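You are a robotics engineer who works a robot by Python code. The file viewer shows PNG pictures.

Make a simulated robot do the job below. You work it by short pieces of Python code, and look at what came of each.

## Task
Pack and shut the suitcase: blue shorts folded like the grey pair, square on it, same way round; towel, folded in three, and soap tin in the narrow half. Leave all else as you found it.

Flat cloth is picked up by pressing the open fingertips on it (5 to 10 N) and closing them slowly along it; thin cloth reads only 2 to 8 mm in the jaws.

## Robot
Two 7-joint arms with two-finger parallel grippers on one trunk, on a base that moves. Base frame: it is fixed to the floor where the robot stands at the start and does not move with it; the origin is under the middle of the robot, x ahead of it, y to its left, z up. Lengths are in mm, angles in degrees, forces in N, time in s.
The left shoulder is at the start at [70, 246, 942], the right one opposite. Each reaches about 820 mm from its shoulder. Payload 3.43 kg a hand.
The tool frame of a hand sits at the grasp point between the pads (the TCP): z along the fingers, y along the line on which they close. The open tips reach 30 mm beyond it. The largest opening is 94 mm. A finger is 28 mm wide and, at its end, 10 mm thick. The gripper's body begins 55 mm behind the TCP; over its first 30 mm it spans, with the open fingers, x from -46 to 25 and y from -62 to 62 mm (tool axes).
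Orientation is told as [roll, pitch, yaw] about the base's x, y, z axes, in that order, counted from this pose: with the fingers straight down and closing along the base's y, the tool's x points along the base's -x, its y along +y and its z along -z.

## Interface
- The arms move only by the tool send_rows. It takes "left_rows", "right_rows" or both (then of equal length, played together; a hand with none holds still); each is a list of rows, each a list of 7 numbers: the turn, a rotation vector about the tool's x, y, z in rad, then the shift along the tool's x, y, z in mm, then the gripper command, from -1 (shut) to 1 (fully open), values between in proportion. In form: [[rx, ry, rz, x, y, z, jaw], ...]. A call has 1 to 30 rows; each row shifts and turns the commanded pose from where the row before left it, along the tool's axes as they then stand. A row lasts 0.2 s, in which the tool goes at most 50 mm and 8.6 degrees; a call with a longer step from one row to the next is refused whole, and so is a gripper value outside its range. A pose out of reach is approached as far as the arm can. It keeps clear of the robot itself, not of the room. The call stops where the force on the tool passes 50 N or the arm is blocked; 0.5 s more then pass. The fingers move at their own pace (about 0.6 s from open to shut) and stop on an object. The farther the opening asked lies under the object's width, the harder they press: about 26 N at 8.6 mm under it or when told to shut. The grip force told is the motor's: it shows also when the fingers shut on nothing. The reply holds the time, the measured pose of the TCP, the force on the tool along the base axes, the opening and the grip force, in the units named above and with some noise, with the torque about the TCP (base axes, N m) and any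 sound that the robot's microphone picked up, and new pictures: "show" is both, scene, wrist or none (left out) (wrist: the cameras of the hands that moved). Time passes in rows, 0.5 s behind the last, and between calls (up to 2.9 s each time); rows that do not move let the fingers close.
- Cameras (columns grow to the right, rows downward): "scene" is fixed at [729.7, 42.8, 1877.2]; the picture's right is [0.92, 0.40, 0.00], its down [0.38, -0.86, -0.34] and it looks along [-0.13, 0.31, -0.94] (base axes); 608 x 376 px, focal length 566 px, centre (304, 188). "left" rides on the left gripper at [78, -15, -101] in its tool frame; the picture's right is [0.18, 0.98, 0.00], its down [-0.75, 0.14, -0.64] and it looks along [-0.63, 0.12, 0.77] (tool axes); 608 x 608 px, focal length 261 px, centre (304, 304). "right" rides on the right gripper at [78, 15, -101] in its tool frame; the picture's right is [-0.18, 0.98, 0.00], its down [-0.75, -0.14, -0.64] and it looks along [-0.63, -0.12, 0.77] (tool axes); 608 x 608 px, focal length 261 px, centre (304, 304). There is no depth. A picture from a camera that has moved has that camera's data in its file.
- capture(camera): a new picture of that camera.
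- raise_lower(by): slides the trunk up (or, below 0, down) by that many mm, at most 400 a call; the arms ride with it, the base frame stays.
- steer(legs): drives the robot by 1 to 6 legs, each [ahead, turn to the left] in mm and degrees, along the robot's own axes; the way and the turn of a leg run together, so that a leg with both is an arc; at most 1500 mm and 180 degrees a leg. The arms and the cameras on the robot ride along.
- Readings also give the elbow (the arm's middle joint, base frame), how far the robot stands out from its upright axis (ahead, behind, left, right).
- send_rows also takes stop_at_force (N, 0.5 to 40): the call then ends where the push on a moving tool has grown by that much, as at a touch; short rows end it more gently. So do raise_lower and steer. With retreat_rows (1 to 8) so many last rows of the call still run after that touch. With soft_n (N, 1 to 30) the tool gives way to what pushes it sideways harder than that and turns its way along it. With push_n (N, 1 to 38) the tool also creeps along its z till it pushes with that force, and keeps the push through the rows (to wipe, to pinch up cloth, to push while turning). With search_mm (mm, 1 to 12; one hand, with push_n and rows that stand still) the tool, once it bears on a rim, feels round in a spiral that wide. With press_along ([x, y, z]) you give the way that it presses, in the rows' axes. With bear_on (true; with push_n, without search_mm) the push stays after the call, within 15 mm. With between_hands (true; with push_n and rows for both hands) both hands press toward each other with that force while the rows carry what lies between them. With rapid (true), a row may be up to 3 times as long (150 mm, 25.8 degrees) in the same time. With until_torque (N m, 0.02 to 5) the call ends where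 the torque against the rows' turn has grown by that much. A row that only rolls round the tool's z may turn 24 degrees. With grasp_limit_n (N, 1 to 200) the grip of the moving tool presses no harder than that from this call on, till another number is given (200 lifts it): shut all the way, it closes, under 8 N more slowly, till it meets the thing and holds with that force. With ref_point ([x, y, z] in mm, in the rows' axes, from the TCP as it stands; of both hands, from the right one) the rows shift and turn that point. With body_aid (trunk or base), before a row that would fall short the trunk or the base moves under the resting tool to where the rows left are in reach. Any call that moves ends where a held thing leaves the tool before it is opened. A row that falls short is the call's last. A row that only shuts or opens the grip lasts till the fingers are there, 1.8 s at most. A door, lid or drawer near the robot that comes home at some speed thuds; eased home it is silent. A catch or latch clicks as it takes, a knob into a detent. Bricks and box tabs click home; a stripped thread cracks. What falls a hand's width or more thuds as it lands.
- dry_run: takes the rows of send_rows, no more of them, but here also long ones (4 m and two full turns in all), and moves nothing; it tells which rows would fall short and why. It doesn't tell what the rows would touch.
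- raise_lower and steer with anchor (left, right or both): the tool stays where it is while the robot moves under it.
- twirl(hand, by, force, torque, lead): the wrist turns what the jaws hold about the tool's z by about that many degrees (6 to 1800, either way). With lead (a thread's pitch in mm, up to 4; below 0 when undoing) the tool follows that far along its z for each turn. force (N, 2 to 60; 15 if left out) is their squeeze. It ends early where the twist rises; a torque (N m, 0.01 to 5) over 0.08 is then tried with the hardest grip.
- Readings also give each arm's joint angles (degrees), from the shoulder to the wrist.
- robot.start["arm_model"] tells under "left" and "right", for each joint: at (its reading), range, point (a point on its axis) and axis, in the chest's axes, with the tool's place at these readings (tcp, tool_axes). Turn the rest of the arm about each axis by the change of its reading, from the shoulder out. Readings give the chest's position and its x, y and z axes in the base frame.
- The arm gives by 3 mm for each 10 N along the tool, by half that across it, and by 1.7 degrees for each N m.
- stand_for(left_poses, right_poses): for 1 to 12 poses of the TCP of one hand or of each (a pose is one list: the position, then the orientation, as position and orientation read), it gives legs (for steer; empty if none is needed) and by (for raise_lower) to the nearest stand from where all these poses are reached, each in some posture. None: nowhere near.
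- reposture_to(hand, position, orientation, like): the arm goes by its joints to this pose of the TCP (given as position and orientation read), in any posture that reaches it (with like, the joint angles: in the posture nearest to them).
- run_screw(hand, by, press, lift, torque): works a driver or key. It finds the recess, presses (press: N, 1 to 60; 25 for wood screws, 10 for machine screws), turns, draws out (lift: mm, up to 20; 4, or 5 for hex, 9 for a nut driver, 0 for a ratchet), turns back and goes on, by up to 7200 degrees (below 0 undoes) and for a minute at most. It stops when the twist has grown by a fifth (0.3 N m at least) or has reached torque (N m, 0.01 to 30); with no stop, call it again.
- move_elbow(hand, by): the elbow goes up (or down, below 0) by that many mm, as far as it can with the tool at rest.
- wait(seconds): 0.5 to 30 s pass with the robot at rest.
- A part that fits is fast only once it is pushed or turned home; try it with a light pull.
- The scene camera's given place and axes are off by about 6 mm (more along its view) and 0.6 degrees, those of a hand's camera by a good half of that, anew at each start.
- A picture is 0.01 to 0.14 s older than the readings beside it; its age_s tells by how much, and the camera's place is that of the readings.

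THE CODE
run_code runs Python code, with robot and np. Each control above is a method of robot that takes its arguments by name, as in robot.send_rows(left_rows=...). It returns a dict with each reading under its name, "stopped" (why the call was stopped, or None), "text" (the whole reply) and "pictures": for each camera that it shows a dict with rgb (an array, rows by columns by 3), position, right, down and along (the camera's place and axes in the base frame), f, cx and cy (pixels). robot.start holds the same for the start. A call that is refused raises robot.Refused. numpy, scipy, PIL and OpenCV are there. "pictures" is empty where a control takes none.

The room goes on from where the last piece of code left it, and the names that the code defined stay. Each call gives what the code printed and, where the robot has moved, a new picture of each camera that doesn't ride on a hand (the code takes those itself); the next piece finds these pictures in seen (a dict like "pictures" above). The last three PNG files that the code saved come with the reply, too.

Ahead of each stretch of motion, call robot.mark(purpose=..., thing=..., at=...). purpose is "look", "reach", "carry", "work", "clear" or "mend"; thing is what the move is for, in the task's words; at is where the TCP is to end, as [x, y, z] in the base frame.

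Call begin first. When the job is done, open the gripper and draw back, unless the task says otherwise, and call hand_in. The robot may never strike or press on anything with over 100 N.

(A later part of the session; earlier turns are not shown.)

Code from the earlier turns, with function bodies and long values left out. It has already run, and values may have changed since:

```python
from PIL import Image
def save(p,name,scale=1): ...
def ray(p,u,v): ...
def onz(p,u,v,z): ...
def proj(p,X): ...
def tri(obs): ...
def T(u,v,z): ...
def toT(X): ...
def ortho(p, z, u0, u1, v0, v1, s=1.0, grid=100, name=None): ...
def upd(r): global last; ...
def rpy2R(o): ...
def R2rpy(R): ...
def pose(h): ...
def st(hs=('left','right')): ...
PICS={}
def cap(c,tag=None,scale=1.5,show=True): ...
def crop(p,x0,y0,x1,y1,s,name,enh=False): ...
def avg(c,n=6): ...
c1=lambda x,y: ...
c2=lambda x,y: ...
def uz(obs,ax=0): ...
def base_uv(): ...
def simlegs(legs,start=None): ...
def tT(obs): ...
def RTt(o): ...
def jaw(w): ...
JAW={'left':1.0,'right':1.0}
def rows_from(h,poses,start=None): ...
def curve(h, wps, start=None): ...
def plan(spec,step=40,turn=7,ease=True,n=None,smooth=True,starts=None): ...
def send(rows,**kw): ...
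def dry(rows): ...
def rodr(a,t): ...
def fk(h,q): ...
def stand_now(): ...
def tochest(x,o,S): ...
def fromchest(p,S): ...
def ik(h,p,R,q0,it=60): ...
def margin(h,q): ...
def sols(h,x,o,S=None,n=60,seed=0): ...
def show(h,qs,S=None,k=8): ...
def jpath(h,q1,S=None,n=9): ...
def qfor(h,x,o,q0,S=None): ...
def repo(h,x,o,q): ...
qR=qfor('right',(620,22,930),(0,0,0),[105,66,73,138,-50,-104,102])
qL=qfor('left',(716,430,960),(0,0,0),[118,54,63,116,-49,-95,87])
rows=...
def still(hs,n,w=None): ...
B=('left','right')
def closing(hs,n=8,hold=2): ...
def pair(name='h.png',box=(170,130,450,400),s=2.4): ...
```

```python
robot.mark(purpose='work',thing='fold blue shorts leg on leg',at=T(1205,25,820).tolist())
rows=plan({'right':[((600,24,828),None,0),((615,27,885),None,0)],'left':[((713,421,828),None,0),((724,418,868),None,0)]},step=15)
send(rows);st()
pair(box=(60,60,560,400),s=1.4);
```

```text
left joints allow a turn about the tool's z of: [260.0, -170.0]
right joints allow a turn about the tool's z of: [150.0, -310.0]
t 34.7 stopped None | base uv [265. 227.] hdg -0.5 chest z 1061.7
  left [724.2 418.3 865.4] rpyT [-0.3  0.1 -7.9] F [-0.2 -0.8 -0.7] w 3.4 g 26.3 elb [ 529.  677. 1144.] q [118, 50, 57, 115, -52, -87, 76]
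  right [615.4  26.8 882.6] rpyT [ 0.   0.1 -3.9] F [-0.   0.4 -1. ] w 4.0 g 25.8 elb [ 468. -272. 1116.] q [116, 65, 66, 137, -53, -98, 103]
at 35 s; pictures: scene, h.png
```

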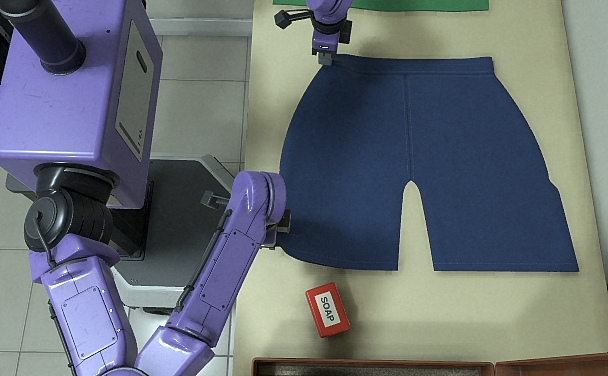

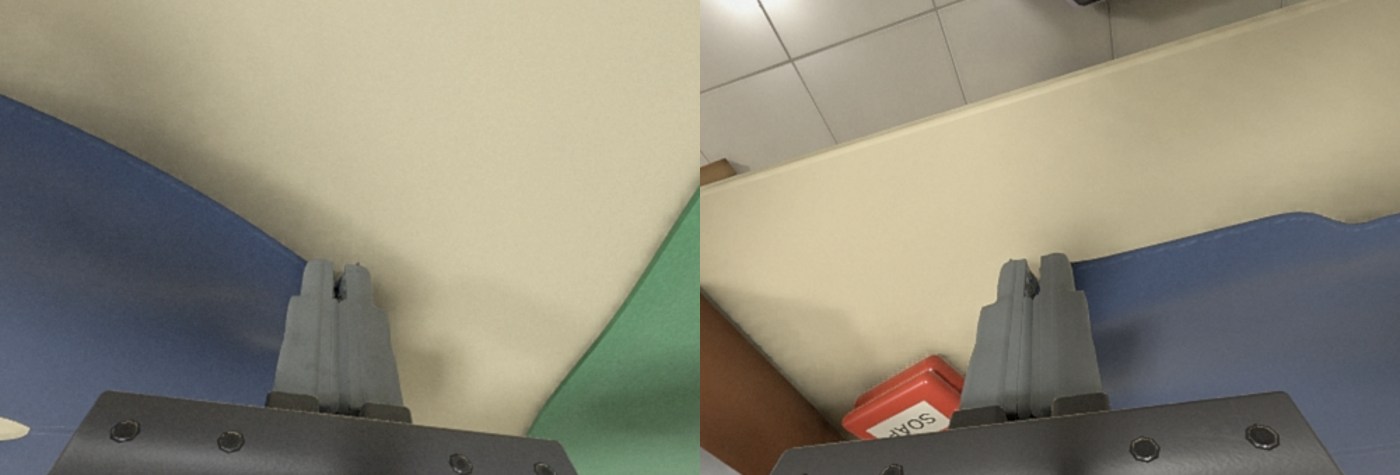

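```python
rows=plan({'right':[((665,27,965),None,0),((745,27,1035),None,0)],'left':[((745,418,905),None,0),((778,418,938),None,0)]},step=25)
dry(rows);send(rows);st()
cap('right','a',1.3);cap('left','b',1.3);save(cap('scene',show=False),'s.png',2)
```

```text
10 rows: every row is in reach
left joints allow a turn about the tool's z of: [290.0, -170.0]
right joints allow a turn about the tool's z of: [150.0, -300.0]
t 37.4 stopped None | base uv [265. 227.] hdg -0.5 chest z 1061.7
  left [777.7 417.3 937.7] rpyT [-0.2  0.  -7.9] F [-0.1 -0.5 -0.4] w 3.4 g 25.6 elb [ 541.  652. 1172.] q [123, 44, 60, 100, -39, -96, 70]
  right [ 744.2   27.3 1034.6] rpyT [ 0.   0.1 -3.8] F [-0.2  0.4 -1.2] w 4.0 g 25.6 elb [ 515. -215. 1180.] q [125, 47, 74, 101, -26, -118, 95]
at 38 s; pictures: scene, a.png, b.png, s.png
```

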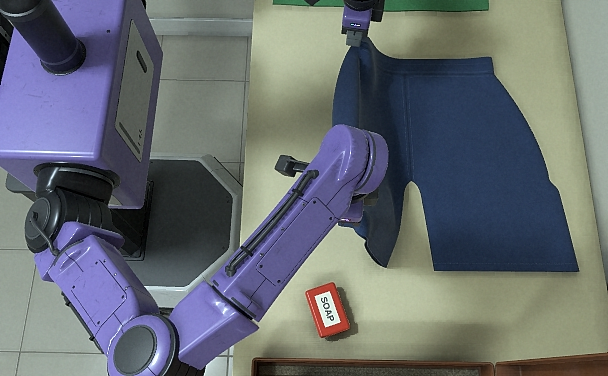

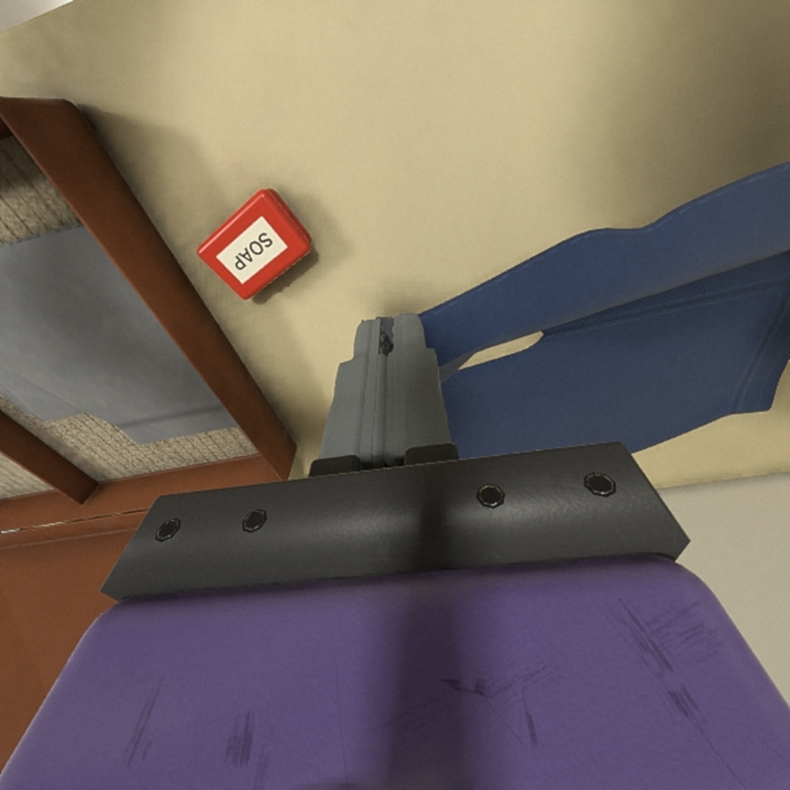

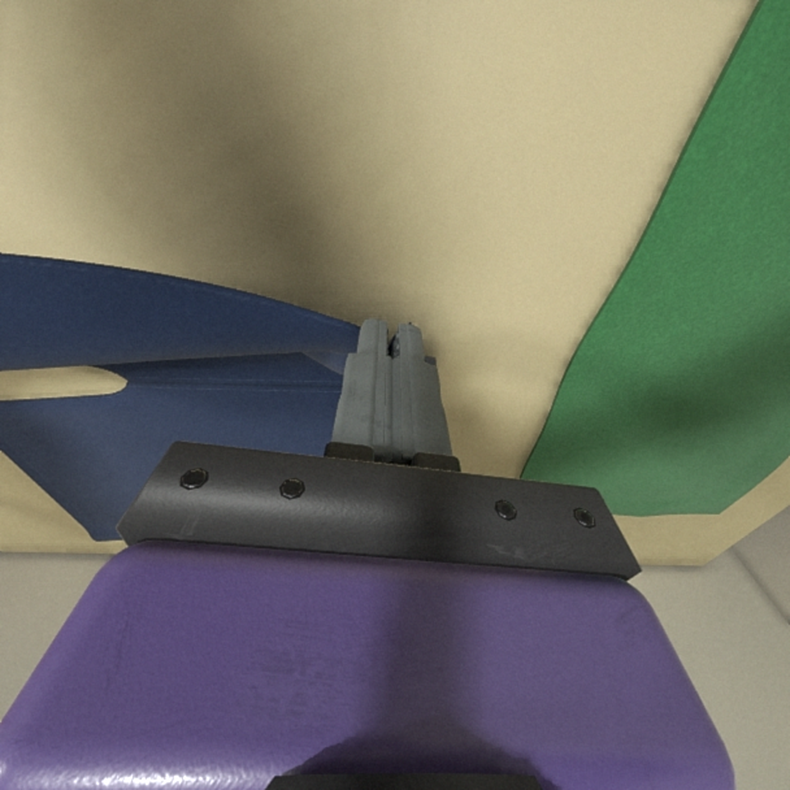

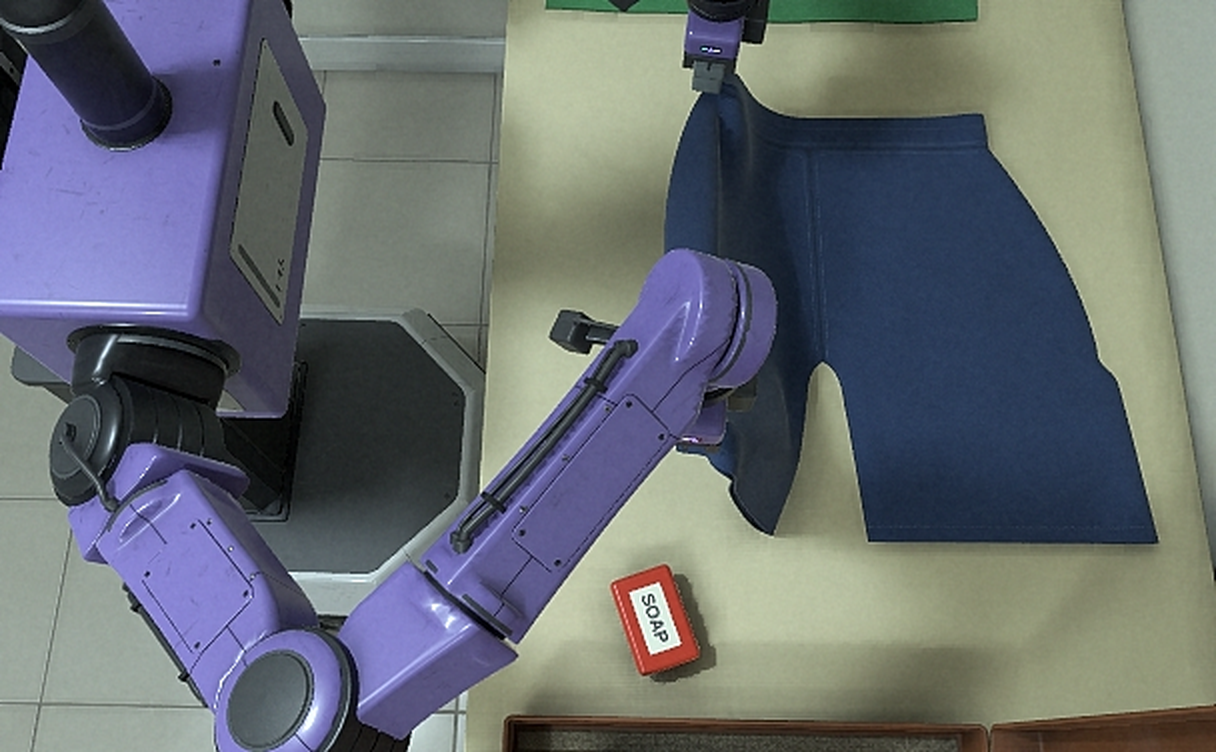

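```python
r=upd(robot.steer(legs=[[252,0.5]]));st()
cap('right','a',1.3);cap('left','b',1.3);save(cap('scene',show=False),'s.png',2)
```

```text
t 39.7 stopped None | base uv [515. 228.] hdg -0.3 chest z 1061.6
  left [1027.   418.5  937. ] rpyT [-0.2  0.1 -7.5] F [ 0.  -0.4 -0.6] w 3.4 g 26.3 elb [ 788.  651. 1172.] q [123, 44, 60, 100, -39, -96, 70]
  right [ 996.4   28.1 1034.5] rpyT [ 0.   0.1 -3.5] F [ 0.   0.1 -1. ] w 4.0 g 25.6 elb [ 768. -214. 1180.] q [125, 47, 74, 101, -26, -118, 95]
at 41 s; pictures: scene, a.png, b.png, s.png
```

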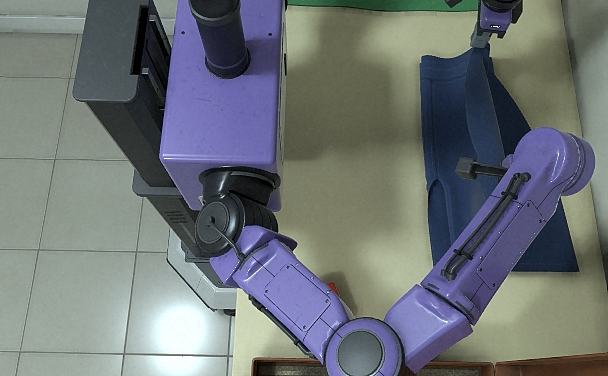

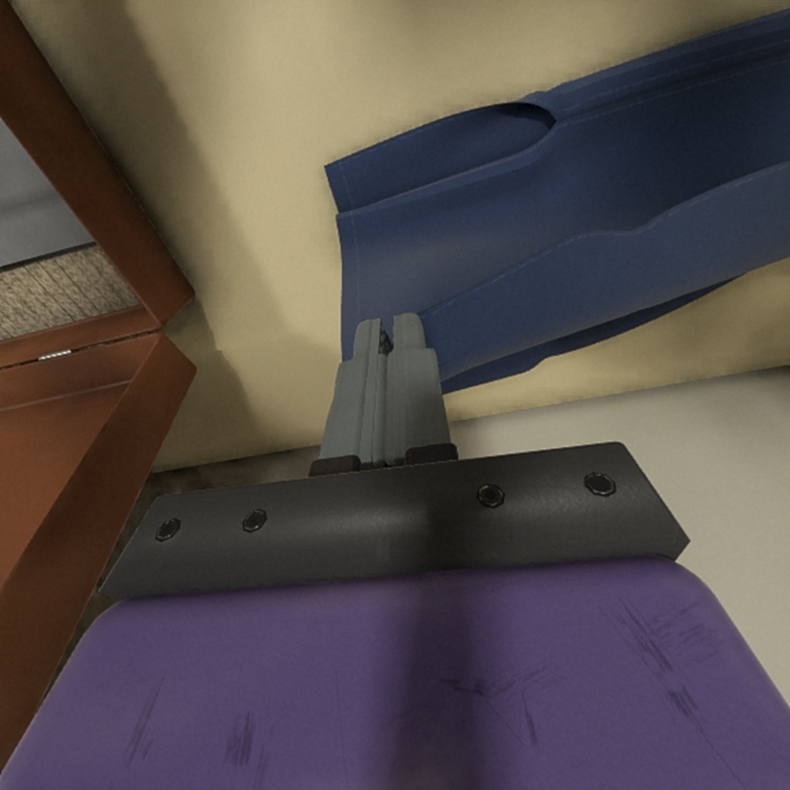

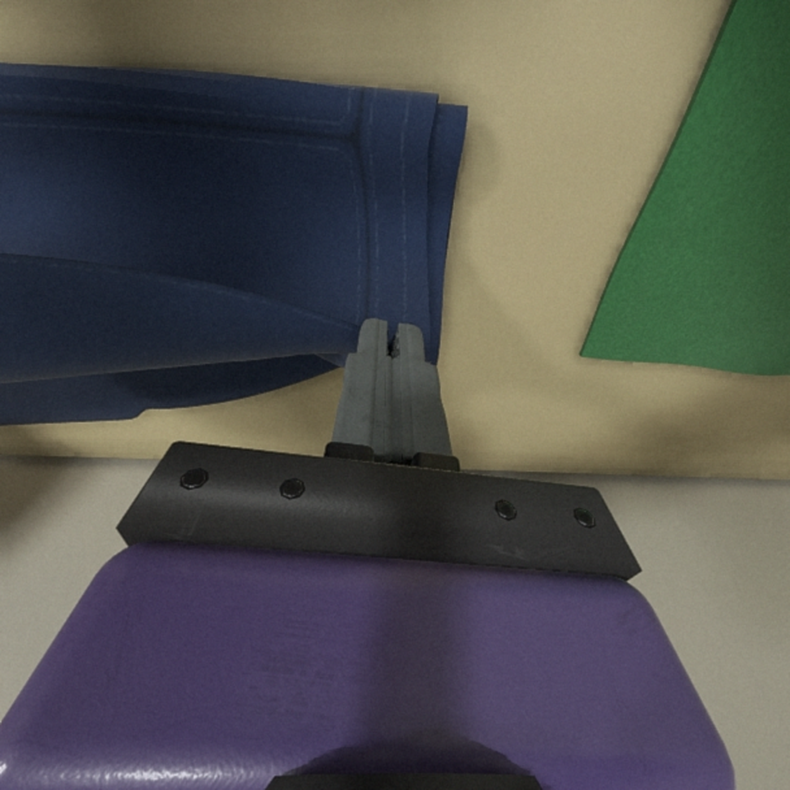

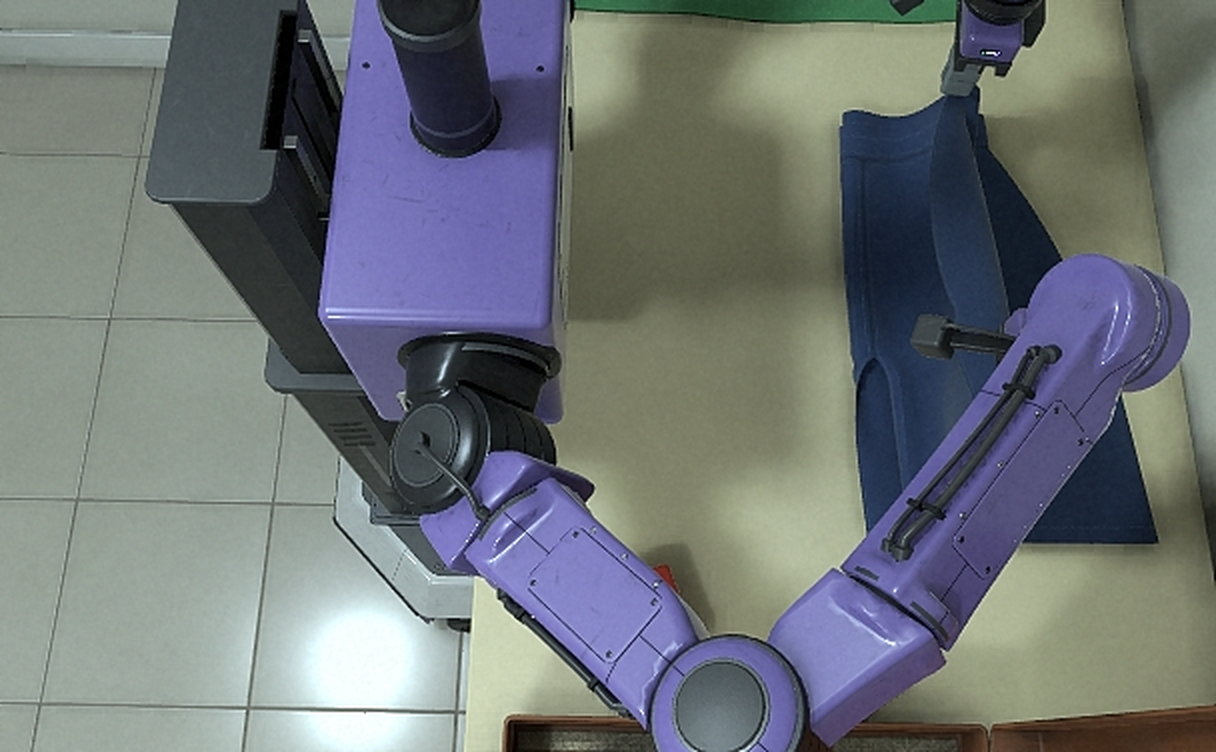

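```python
robot.mark(purpose='mend',thing='blue shorts, roll the fold back to the centre seam',at=T(897,26,1075).tolist())
rows=plan({'right':[((945,27,1070),(0,0,0),0),((897,26,1075),(0,0,0),0)],'left':[((955,418,965),(0,0,-3),0),((885,418,968),(0,0,0),0)]},step=20)
dry(rows);send(rows);st()
cap('right','a',1.3);cap('left','b',1.3);save(cap('scene',show=False),'s.png',2)
```

```text
9 rows: every row is in reach
left joints allow a turn about the tool's z of: [310.0, -100.0]
right joints allow a turn about the tool's z of: [90.0, -310.0]
t 43.0 stopped None | base uv [515. 228.] hdg -0.3 chest z 1062.3
  left [884.2 417.7 968.5] rpyT [-0.1  0.2  0.1] F [ 0.1 -1.2  0. ] w 3.4 g 25.5 elb [ 710.  703. 1187.] q [141, 58, 55, 131, -33, -100, 94]
  right [ 895.9   25.8 1075.7] rpyT [ 0.2 -0.1 -0.2] F [ 0.4  1.4 -1.3] w 4.0 g 25.3 elb [ 713. -247. 1195.] q [138, 56, 74, 118, -13, -123, 104]
at 44 s; pictures: scene, a.png, b.png, s.png
```

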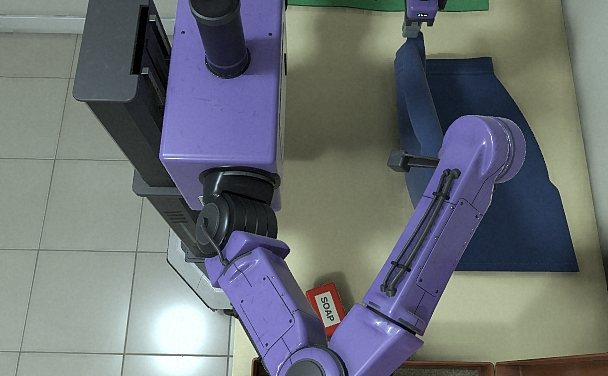

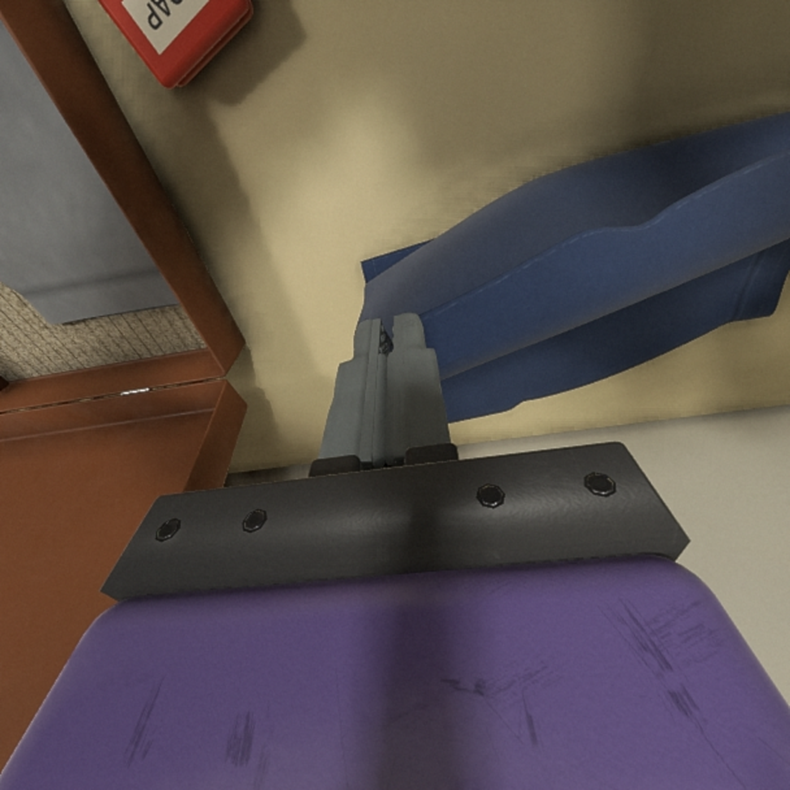

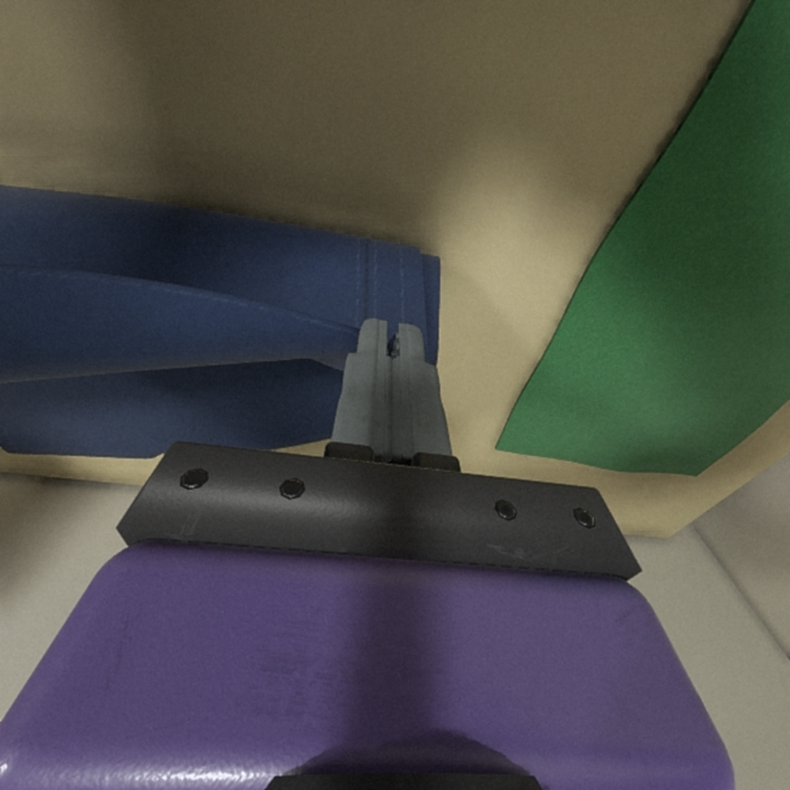

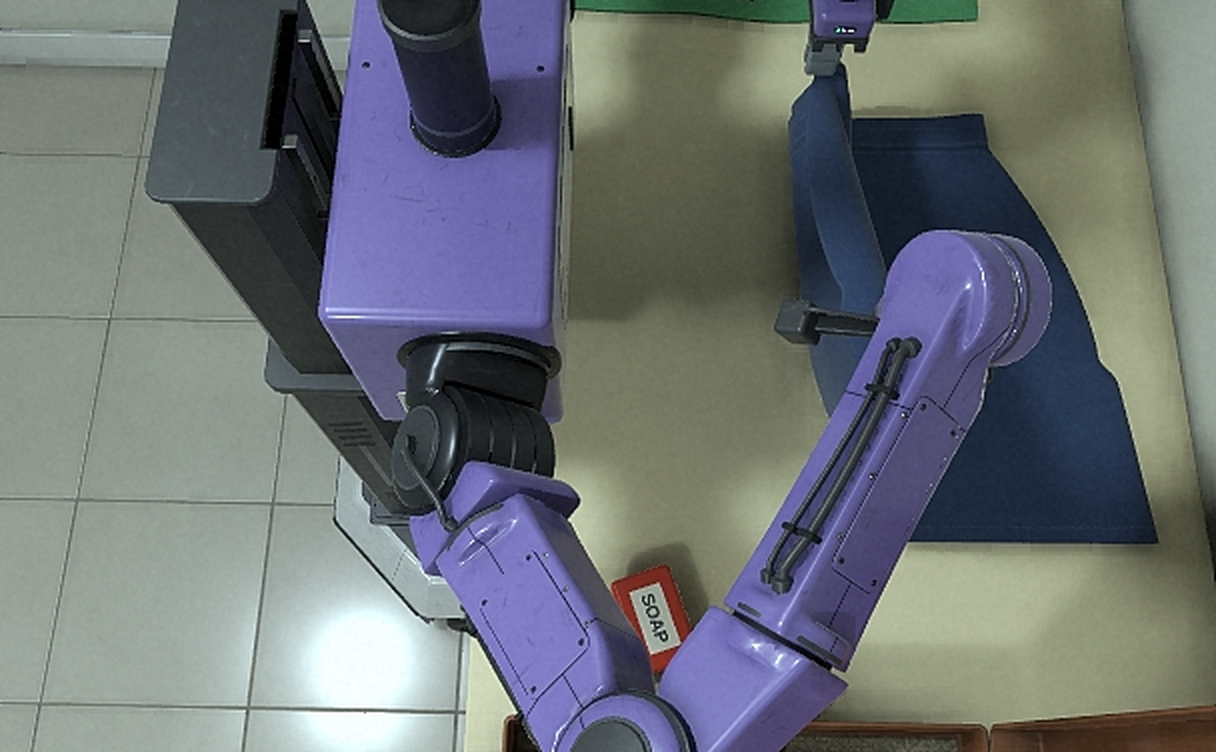

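```python
q=avg('right',5)
crop(q,250,110,480,290,5,'c1.png',0.5)
for x,y in [(362,263),(365,285),(530,183),(430,240)]:
    print((x,y),[(z,toT(onz(q,x/1.3-.5,y/1.3-.5,z))[:2].round().tolist()) for z in (783,800,820,850)])
ql=avg('left',4);crop(ql,0,120,380,380,3,'c2.png',0.5)
```

```text
(362, 263) [(783, [941.0, -19.0]), (800, [935.0, -17.0]), (820, [929.0, -14.0]), (850, [920.0, -9.0])]
(365, 285) [(783, [966.0, -22.0]), (800, [960.0, -19.0]), (820, [952.0, -16.0]), (850, [941.0, -11.0])]
(530, 183) [(783, [896.0, 163.0]), (800, [893.0, 158.0]), (820, [889.0, 152.0]), (850, [883.0, 143.0])]
(430, 240) [(783, [931.0, 60.0]), (800, [926.0, 59.0]), (820, [920.0, 58.0]), (850, [912.0, 57.0])]
at 45 s; pictures: c1.png, c2.png
```

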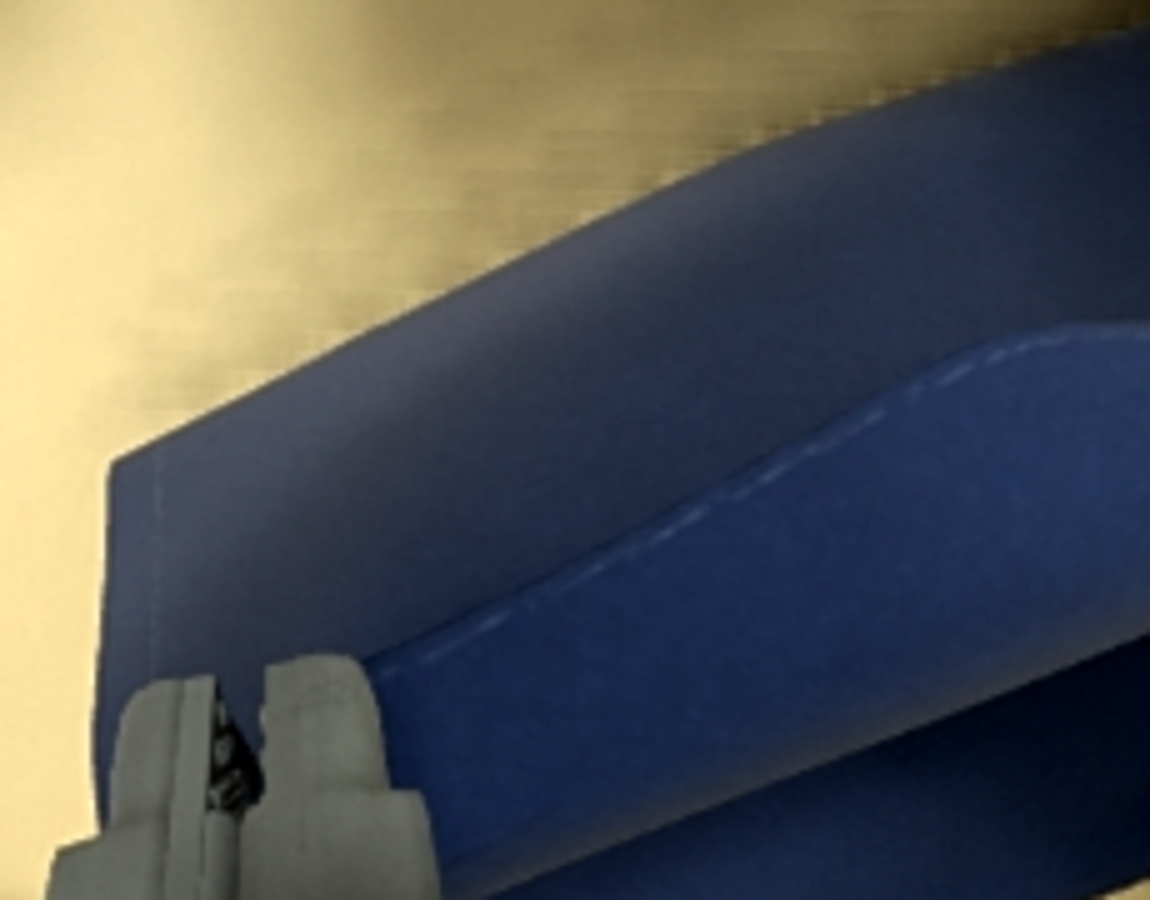

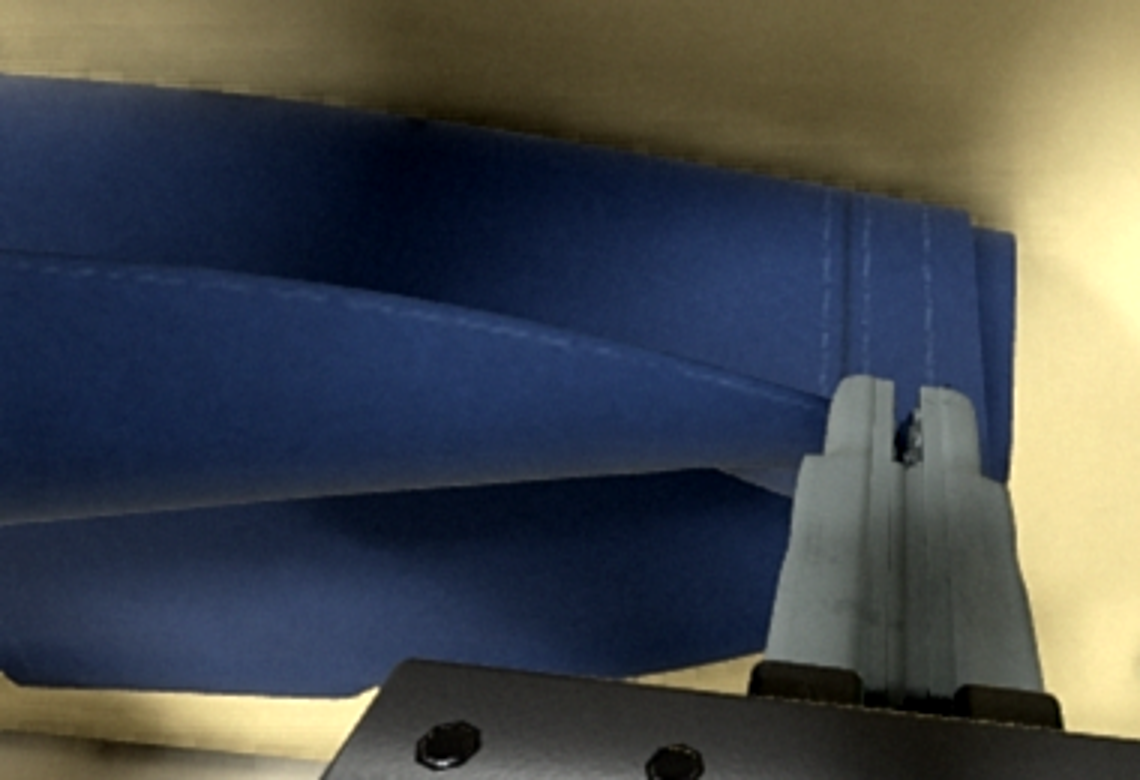

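```python
robot.mark(purpose='work',thing='fold blue shorts leg on leg',at=T(1165,25,826).tolist())
rows=plan({'right':[((912,26,1052),None,0),((1000,25,965),None,0),((1085,25,885),None,0)],'left':[((893,418,956),None,0),((945,418,903),None,0),((995,418,860),None,0)]},step=20)
dry(rows);send(rows);st()
cap('right','a',1.3);cap('left','b',1.3);save(cap('scene',show=False),'s.png',2)
```

```text
15 rows: every row is in reach
left joints allow a turn about the tool's z of: [270.0, -170.0]
right joints allow a turn about the tool's z of: [160.0, -280.0]
t 48.7 stopped None | base uv [515. 228.] hdg -0.3 chest z 1061.1
  left [995.4 417.9 860.6] rpyT [-0.1  0.1  0.1] F [ 0.1 -1.1 -0.4] w 3.4 g 26.2 elb [ 788.  662. 1151.] q [119, 46, 54, 109, -51, -84, 79]
  right [1084.8   25.4  884.1] rpyT [ 0.1  0.  -0.2] F [ 0.3  1.3 -0.4] w 4.0 g 25.7 elb [ 823. -182. 1111.] q [104, 39, 73, 85, -48, -99, 74]
at 49 s; pictures: scene, a.png, b.png, s.png
```

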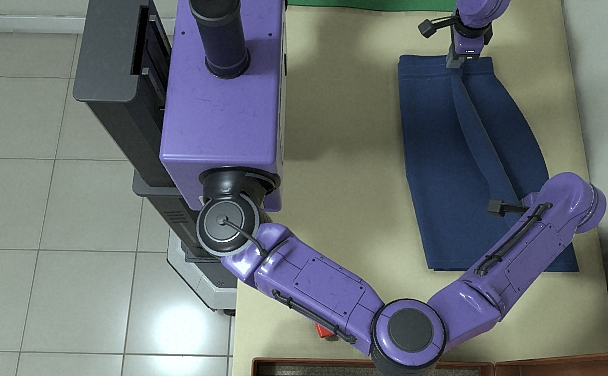

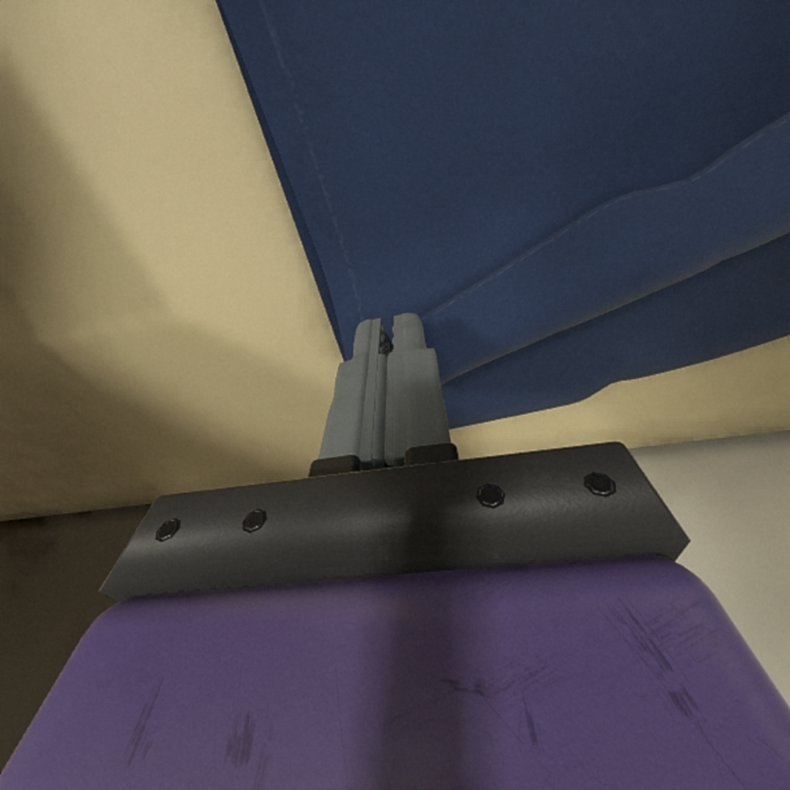

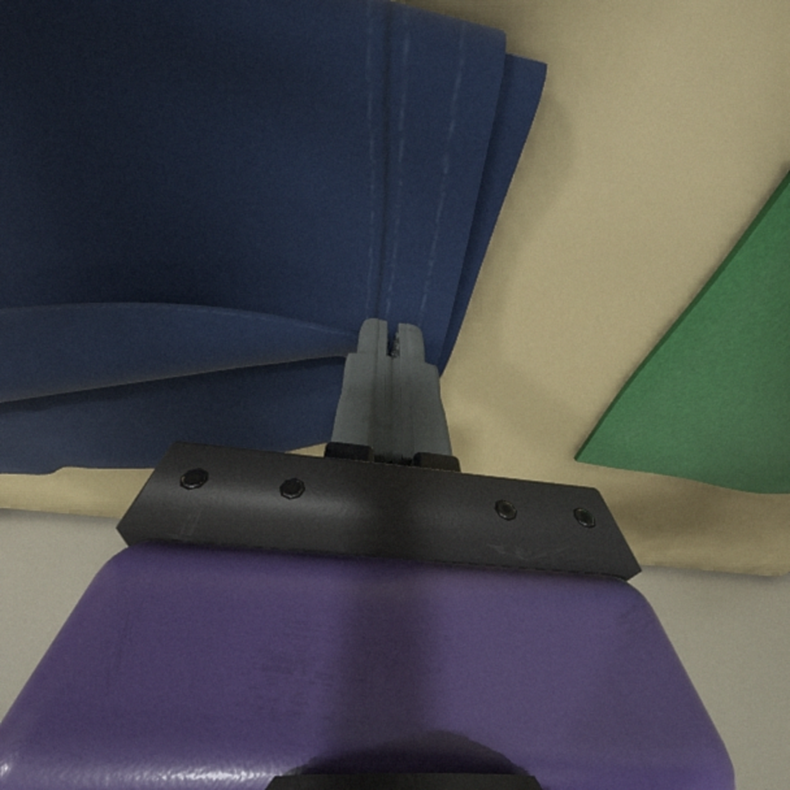

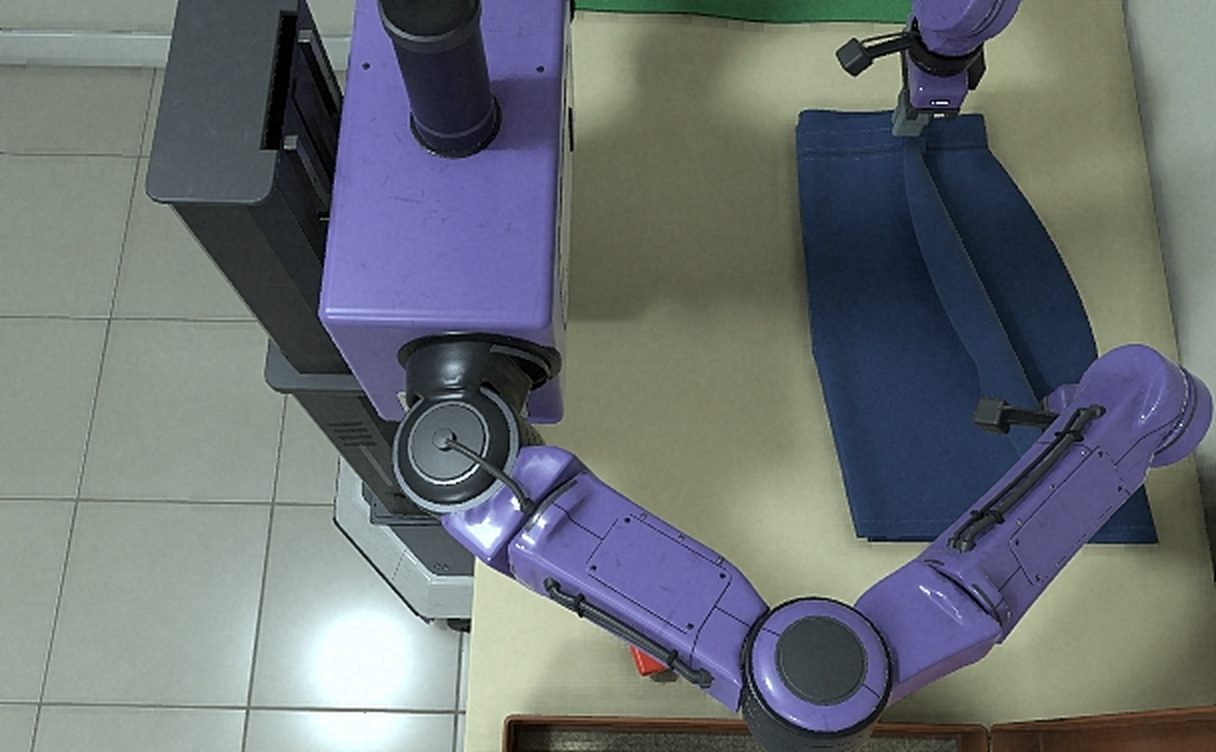

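```python
rows=plan({'right':[((1162,24,830),None,0)],'left':[((1045,421,828),None,0)]},step=20)
dry(rows);send(rows);st()
cap('right','a',1.3);cap('left','b',1.3)
def so(name='s.png',box=(820,1280,-80,520),z=785,s=1.8,n=4):
    q=avg('scene',n);im=ortho(q,z,*box,s,grid=50);im=(255*(im/255)**0.7).astype(np.uint8);Image.fromarray(im).save(name);return q
so();
```

```text
6 rows: every row is in reach
left joints allow a turn about the tool's z of: [260.0, -170.0]
right joints allow a turn about the tool's z of: [120.0, -240.0]
t 50.7 stopped None | base uv [515. 228.] hdg -0.3 chest z 1061.3
  left [1044.8  420.4  829.4] rpyT [-0.2  0.   0.1] F [-0.3 -2.5  0.9] w 3.7 g 25.9 elb [ 815.  639. 1129.] q [111, 41, 57, 96, -52, -82, 72]
  right [1161.    25.   830.4] rpyT [ 0.3  0.  -0.1] F [-2.   2.9  0. ] w 4.0 g 26.0 elb [ 860. -116. 1069.] q [93, 24, 76, 56, -51, -97, 60]
at 51 s; pictures: scene, a.png, b.png, s.png
```

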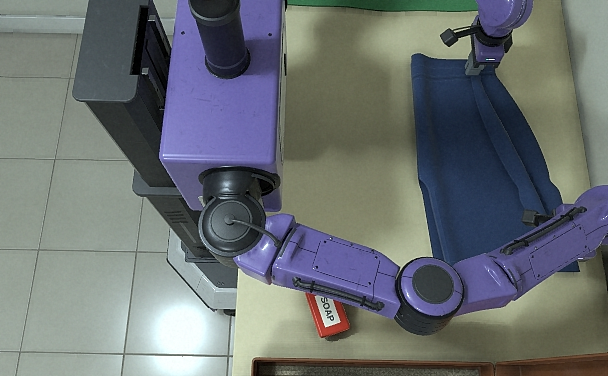

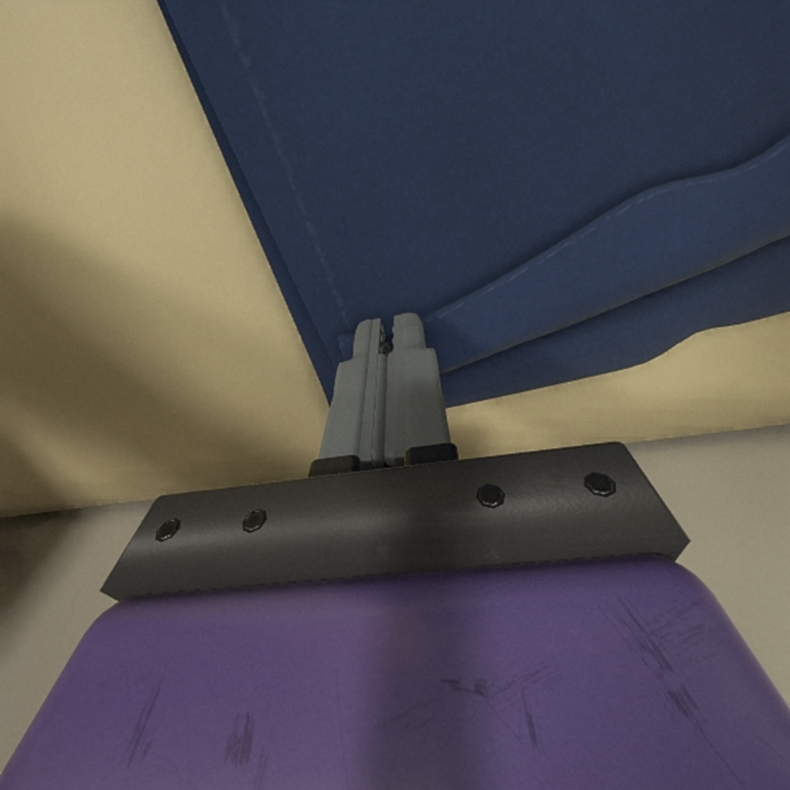

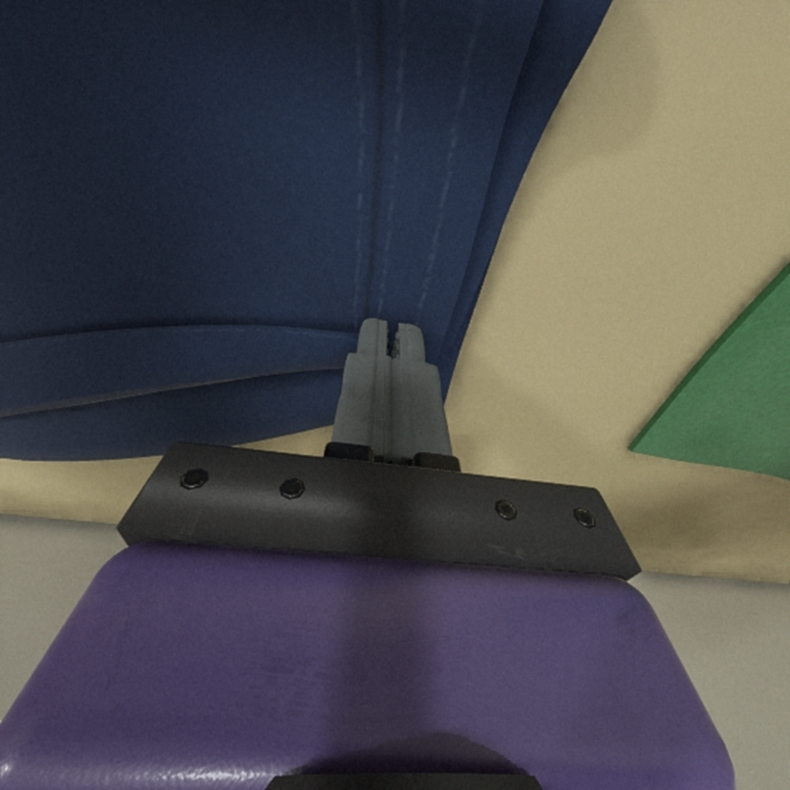

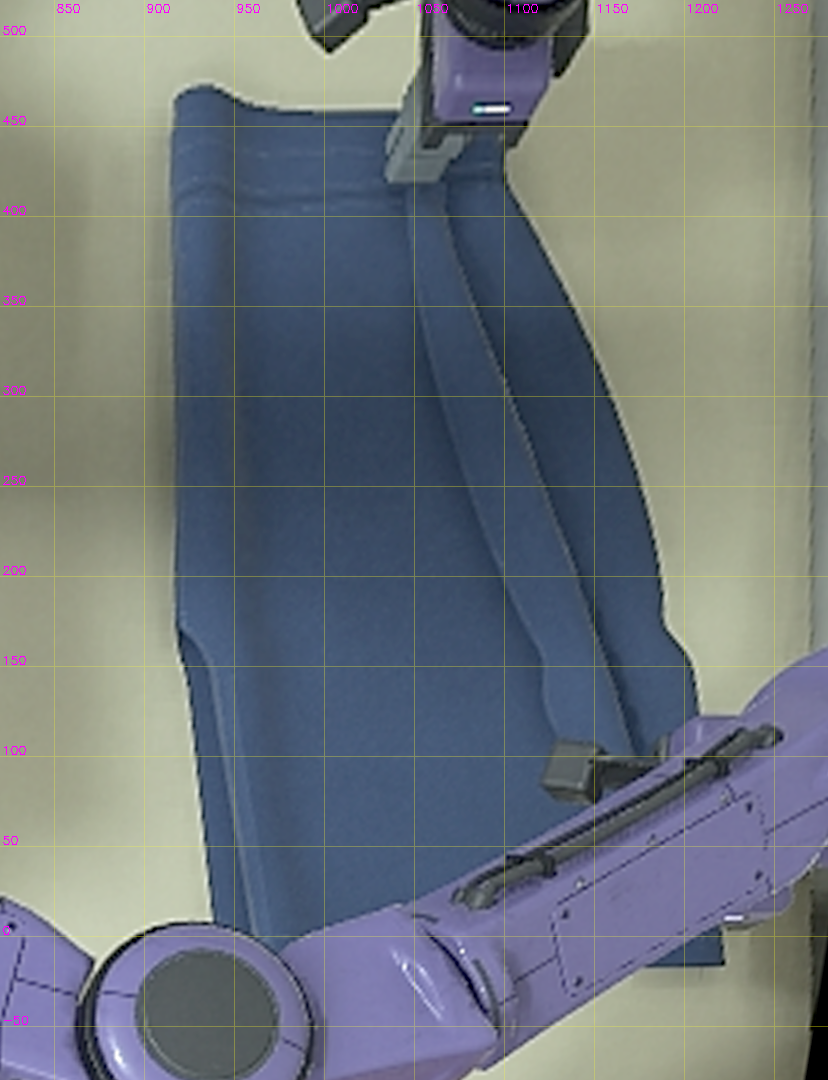

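```python
robot.mark(purpose='clear',thing='blue shorts',at=T(1175,28,920).tolist())
rows=plan({'right':[((1158,27,830),None,36)],'left':[((1043,419,829),None,36)]},n=3,ease=False)
send(rows)
rows=plan({'right':[((1172,27,865),None,44),((1172,35,925),(0,-4,0),56)],'left':[((1060,419,865),None,44),((1060,410,930),None,56)]},step=25)
dry(rows);send(rows);st()
cap('right','a',1.3);cap('left','b',1.3);so();
```

```text
left joints allow a turn about the tool's z of: [260.0, -170.0]
right joints allow a turn about the tool's z of: [150.0, -240.0]
6 rows: every row is in reach
left joints allow a turn about the tool's z of: [290.0, -160.0]
right joints allow a turn about the tool's z of: [150.0, -250.0]
t 53.8 stopped None | base uv [515. 228.] hdg -0.3 chest z 1061.0
  left [1060.   409.4  930.4] rpyT [-0.2 -0.1  0.1] F [-0.4  0.2 -0.2] w 56.7 g 0.0 elb [ 808.  628. 1169.] q [120, 38, 60, 91, -38, -95, 74]
  right [1171.1   34.8  925.3] rpyT [ 0.  -4.1  0.1] F [ 0.4 -0.2 -0.6] w 57.0 g 0.0 elb [ 856. -115. 1110.] q [102, 24, 78, 57, -47, -104, 64]
at 54 s; pictures: scene, a.png, b.png, s.png
```

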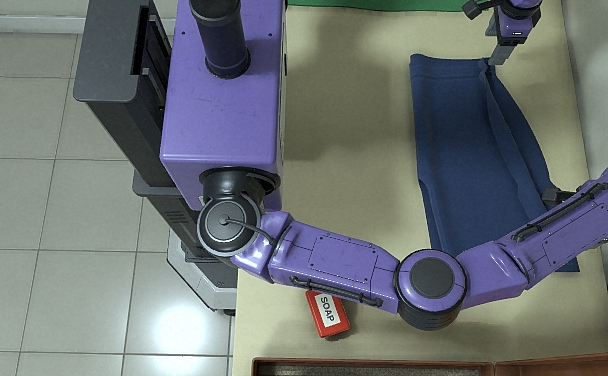

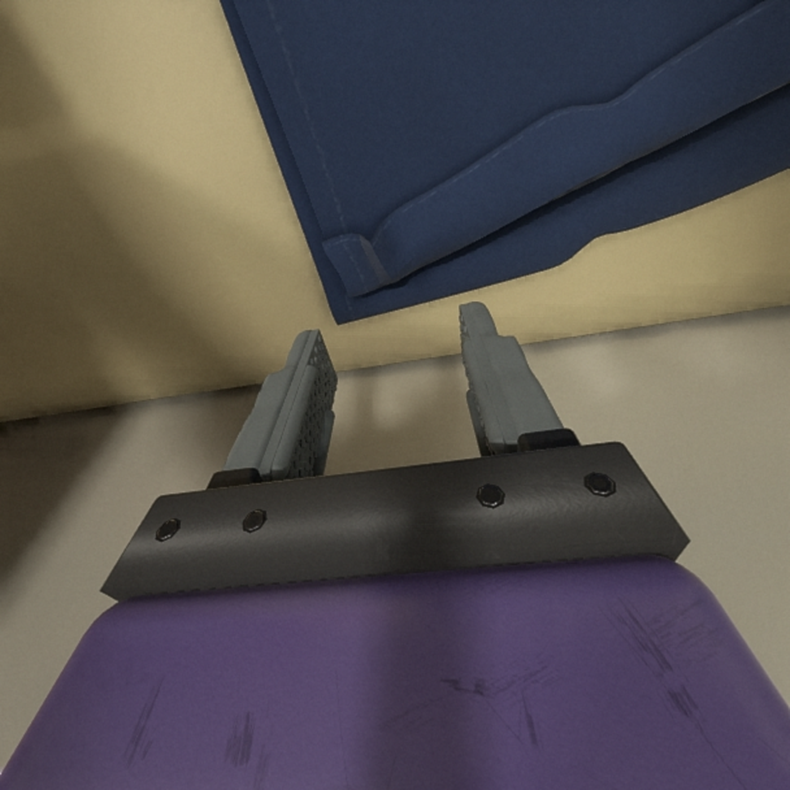

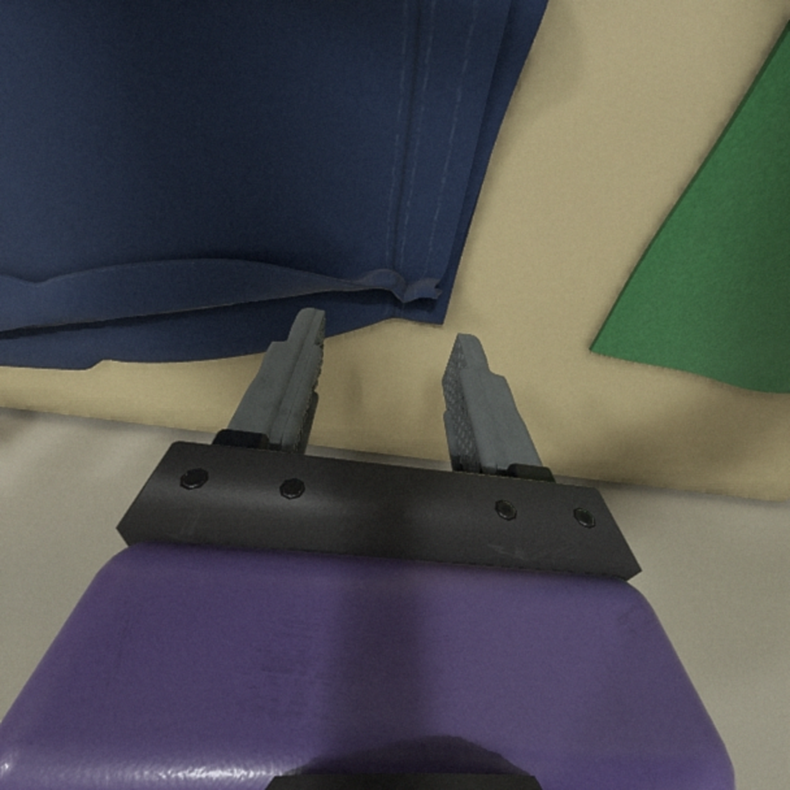

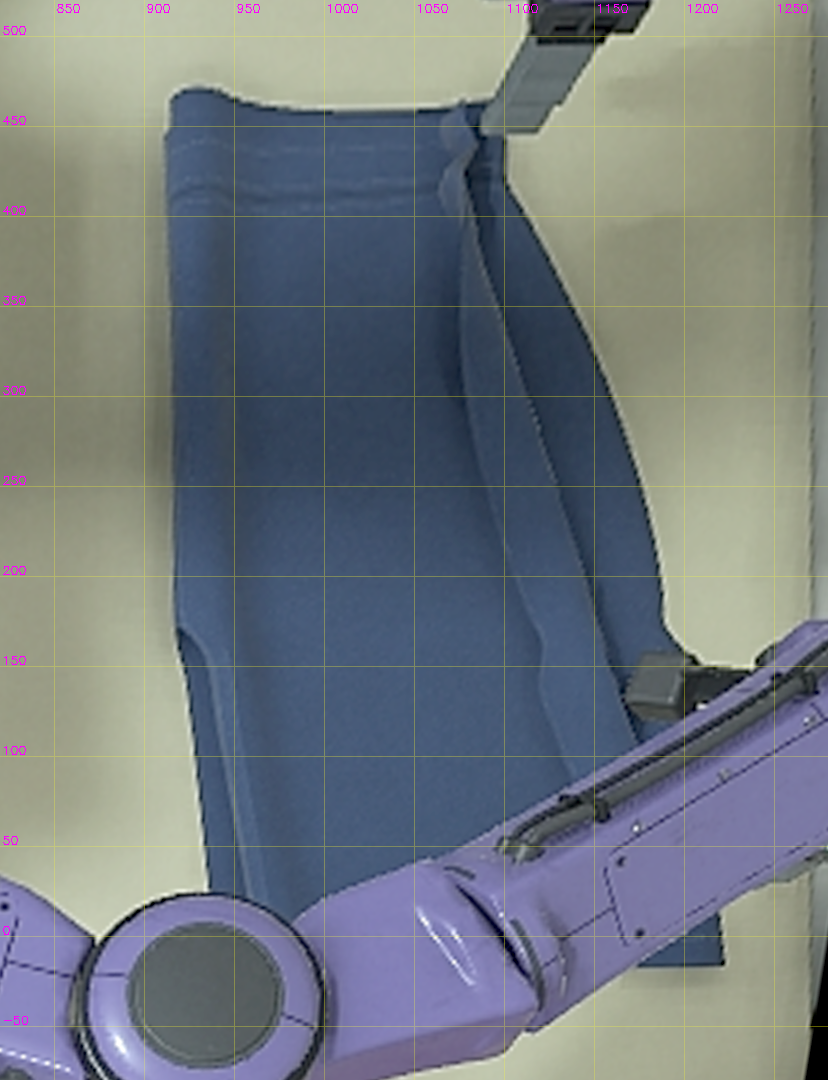

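```python
qr=avg('right',5);ql=avg('left',5);qs=avg('scene',5)
def og(p,z,box,s,name=None,g=0.6,grid=50):
    im=ortho(p,z,*box,s,grid=grid);im=(255*(im/255)**g).astype(np.uint8)
    if name: Image.fromarray(im).save(name)
    return im
bx=(1030,1250,-40,490)
Image.fromarray(np.hstack([og(p,785,bx,2.1,grid=20) for p in (qs,qr,ql)])).save('o1.png')
crop(qr,220,0,608,270,3,'c1.png',0.5);crop(ql,0,150,380,320,3.5,'c2.png',0.5)
for p in (qs,qr,ql): print(toT(p['position']).round())
```

```text
[ 690. -242. 1877.]
[1087.   50. 1020.]
[ 983.  394. 1032.]
at 54 s; pictures: o1.png, c1.png, c2.png
```

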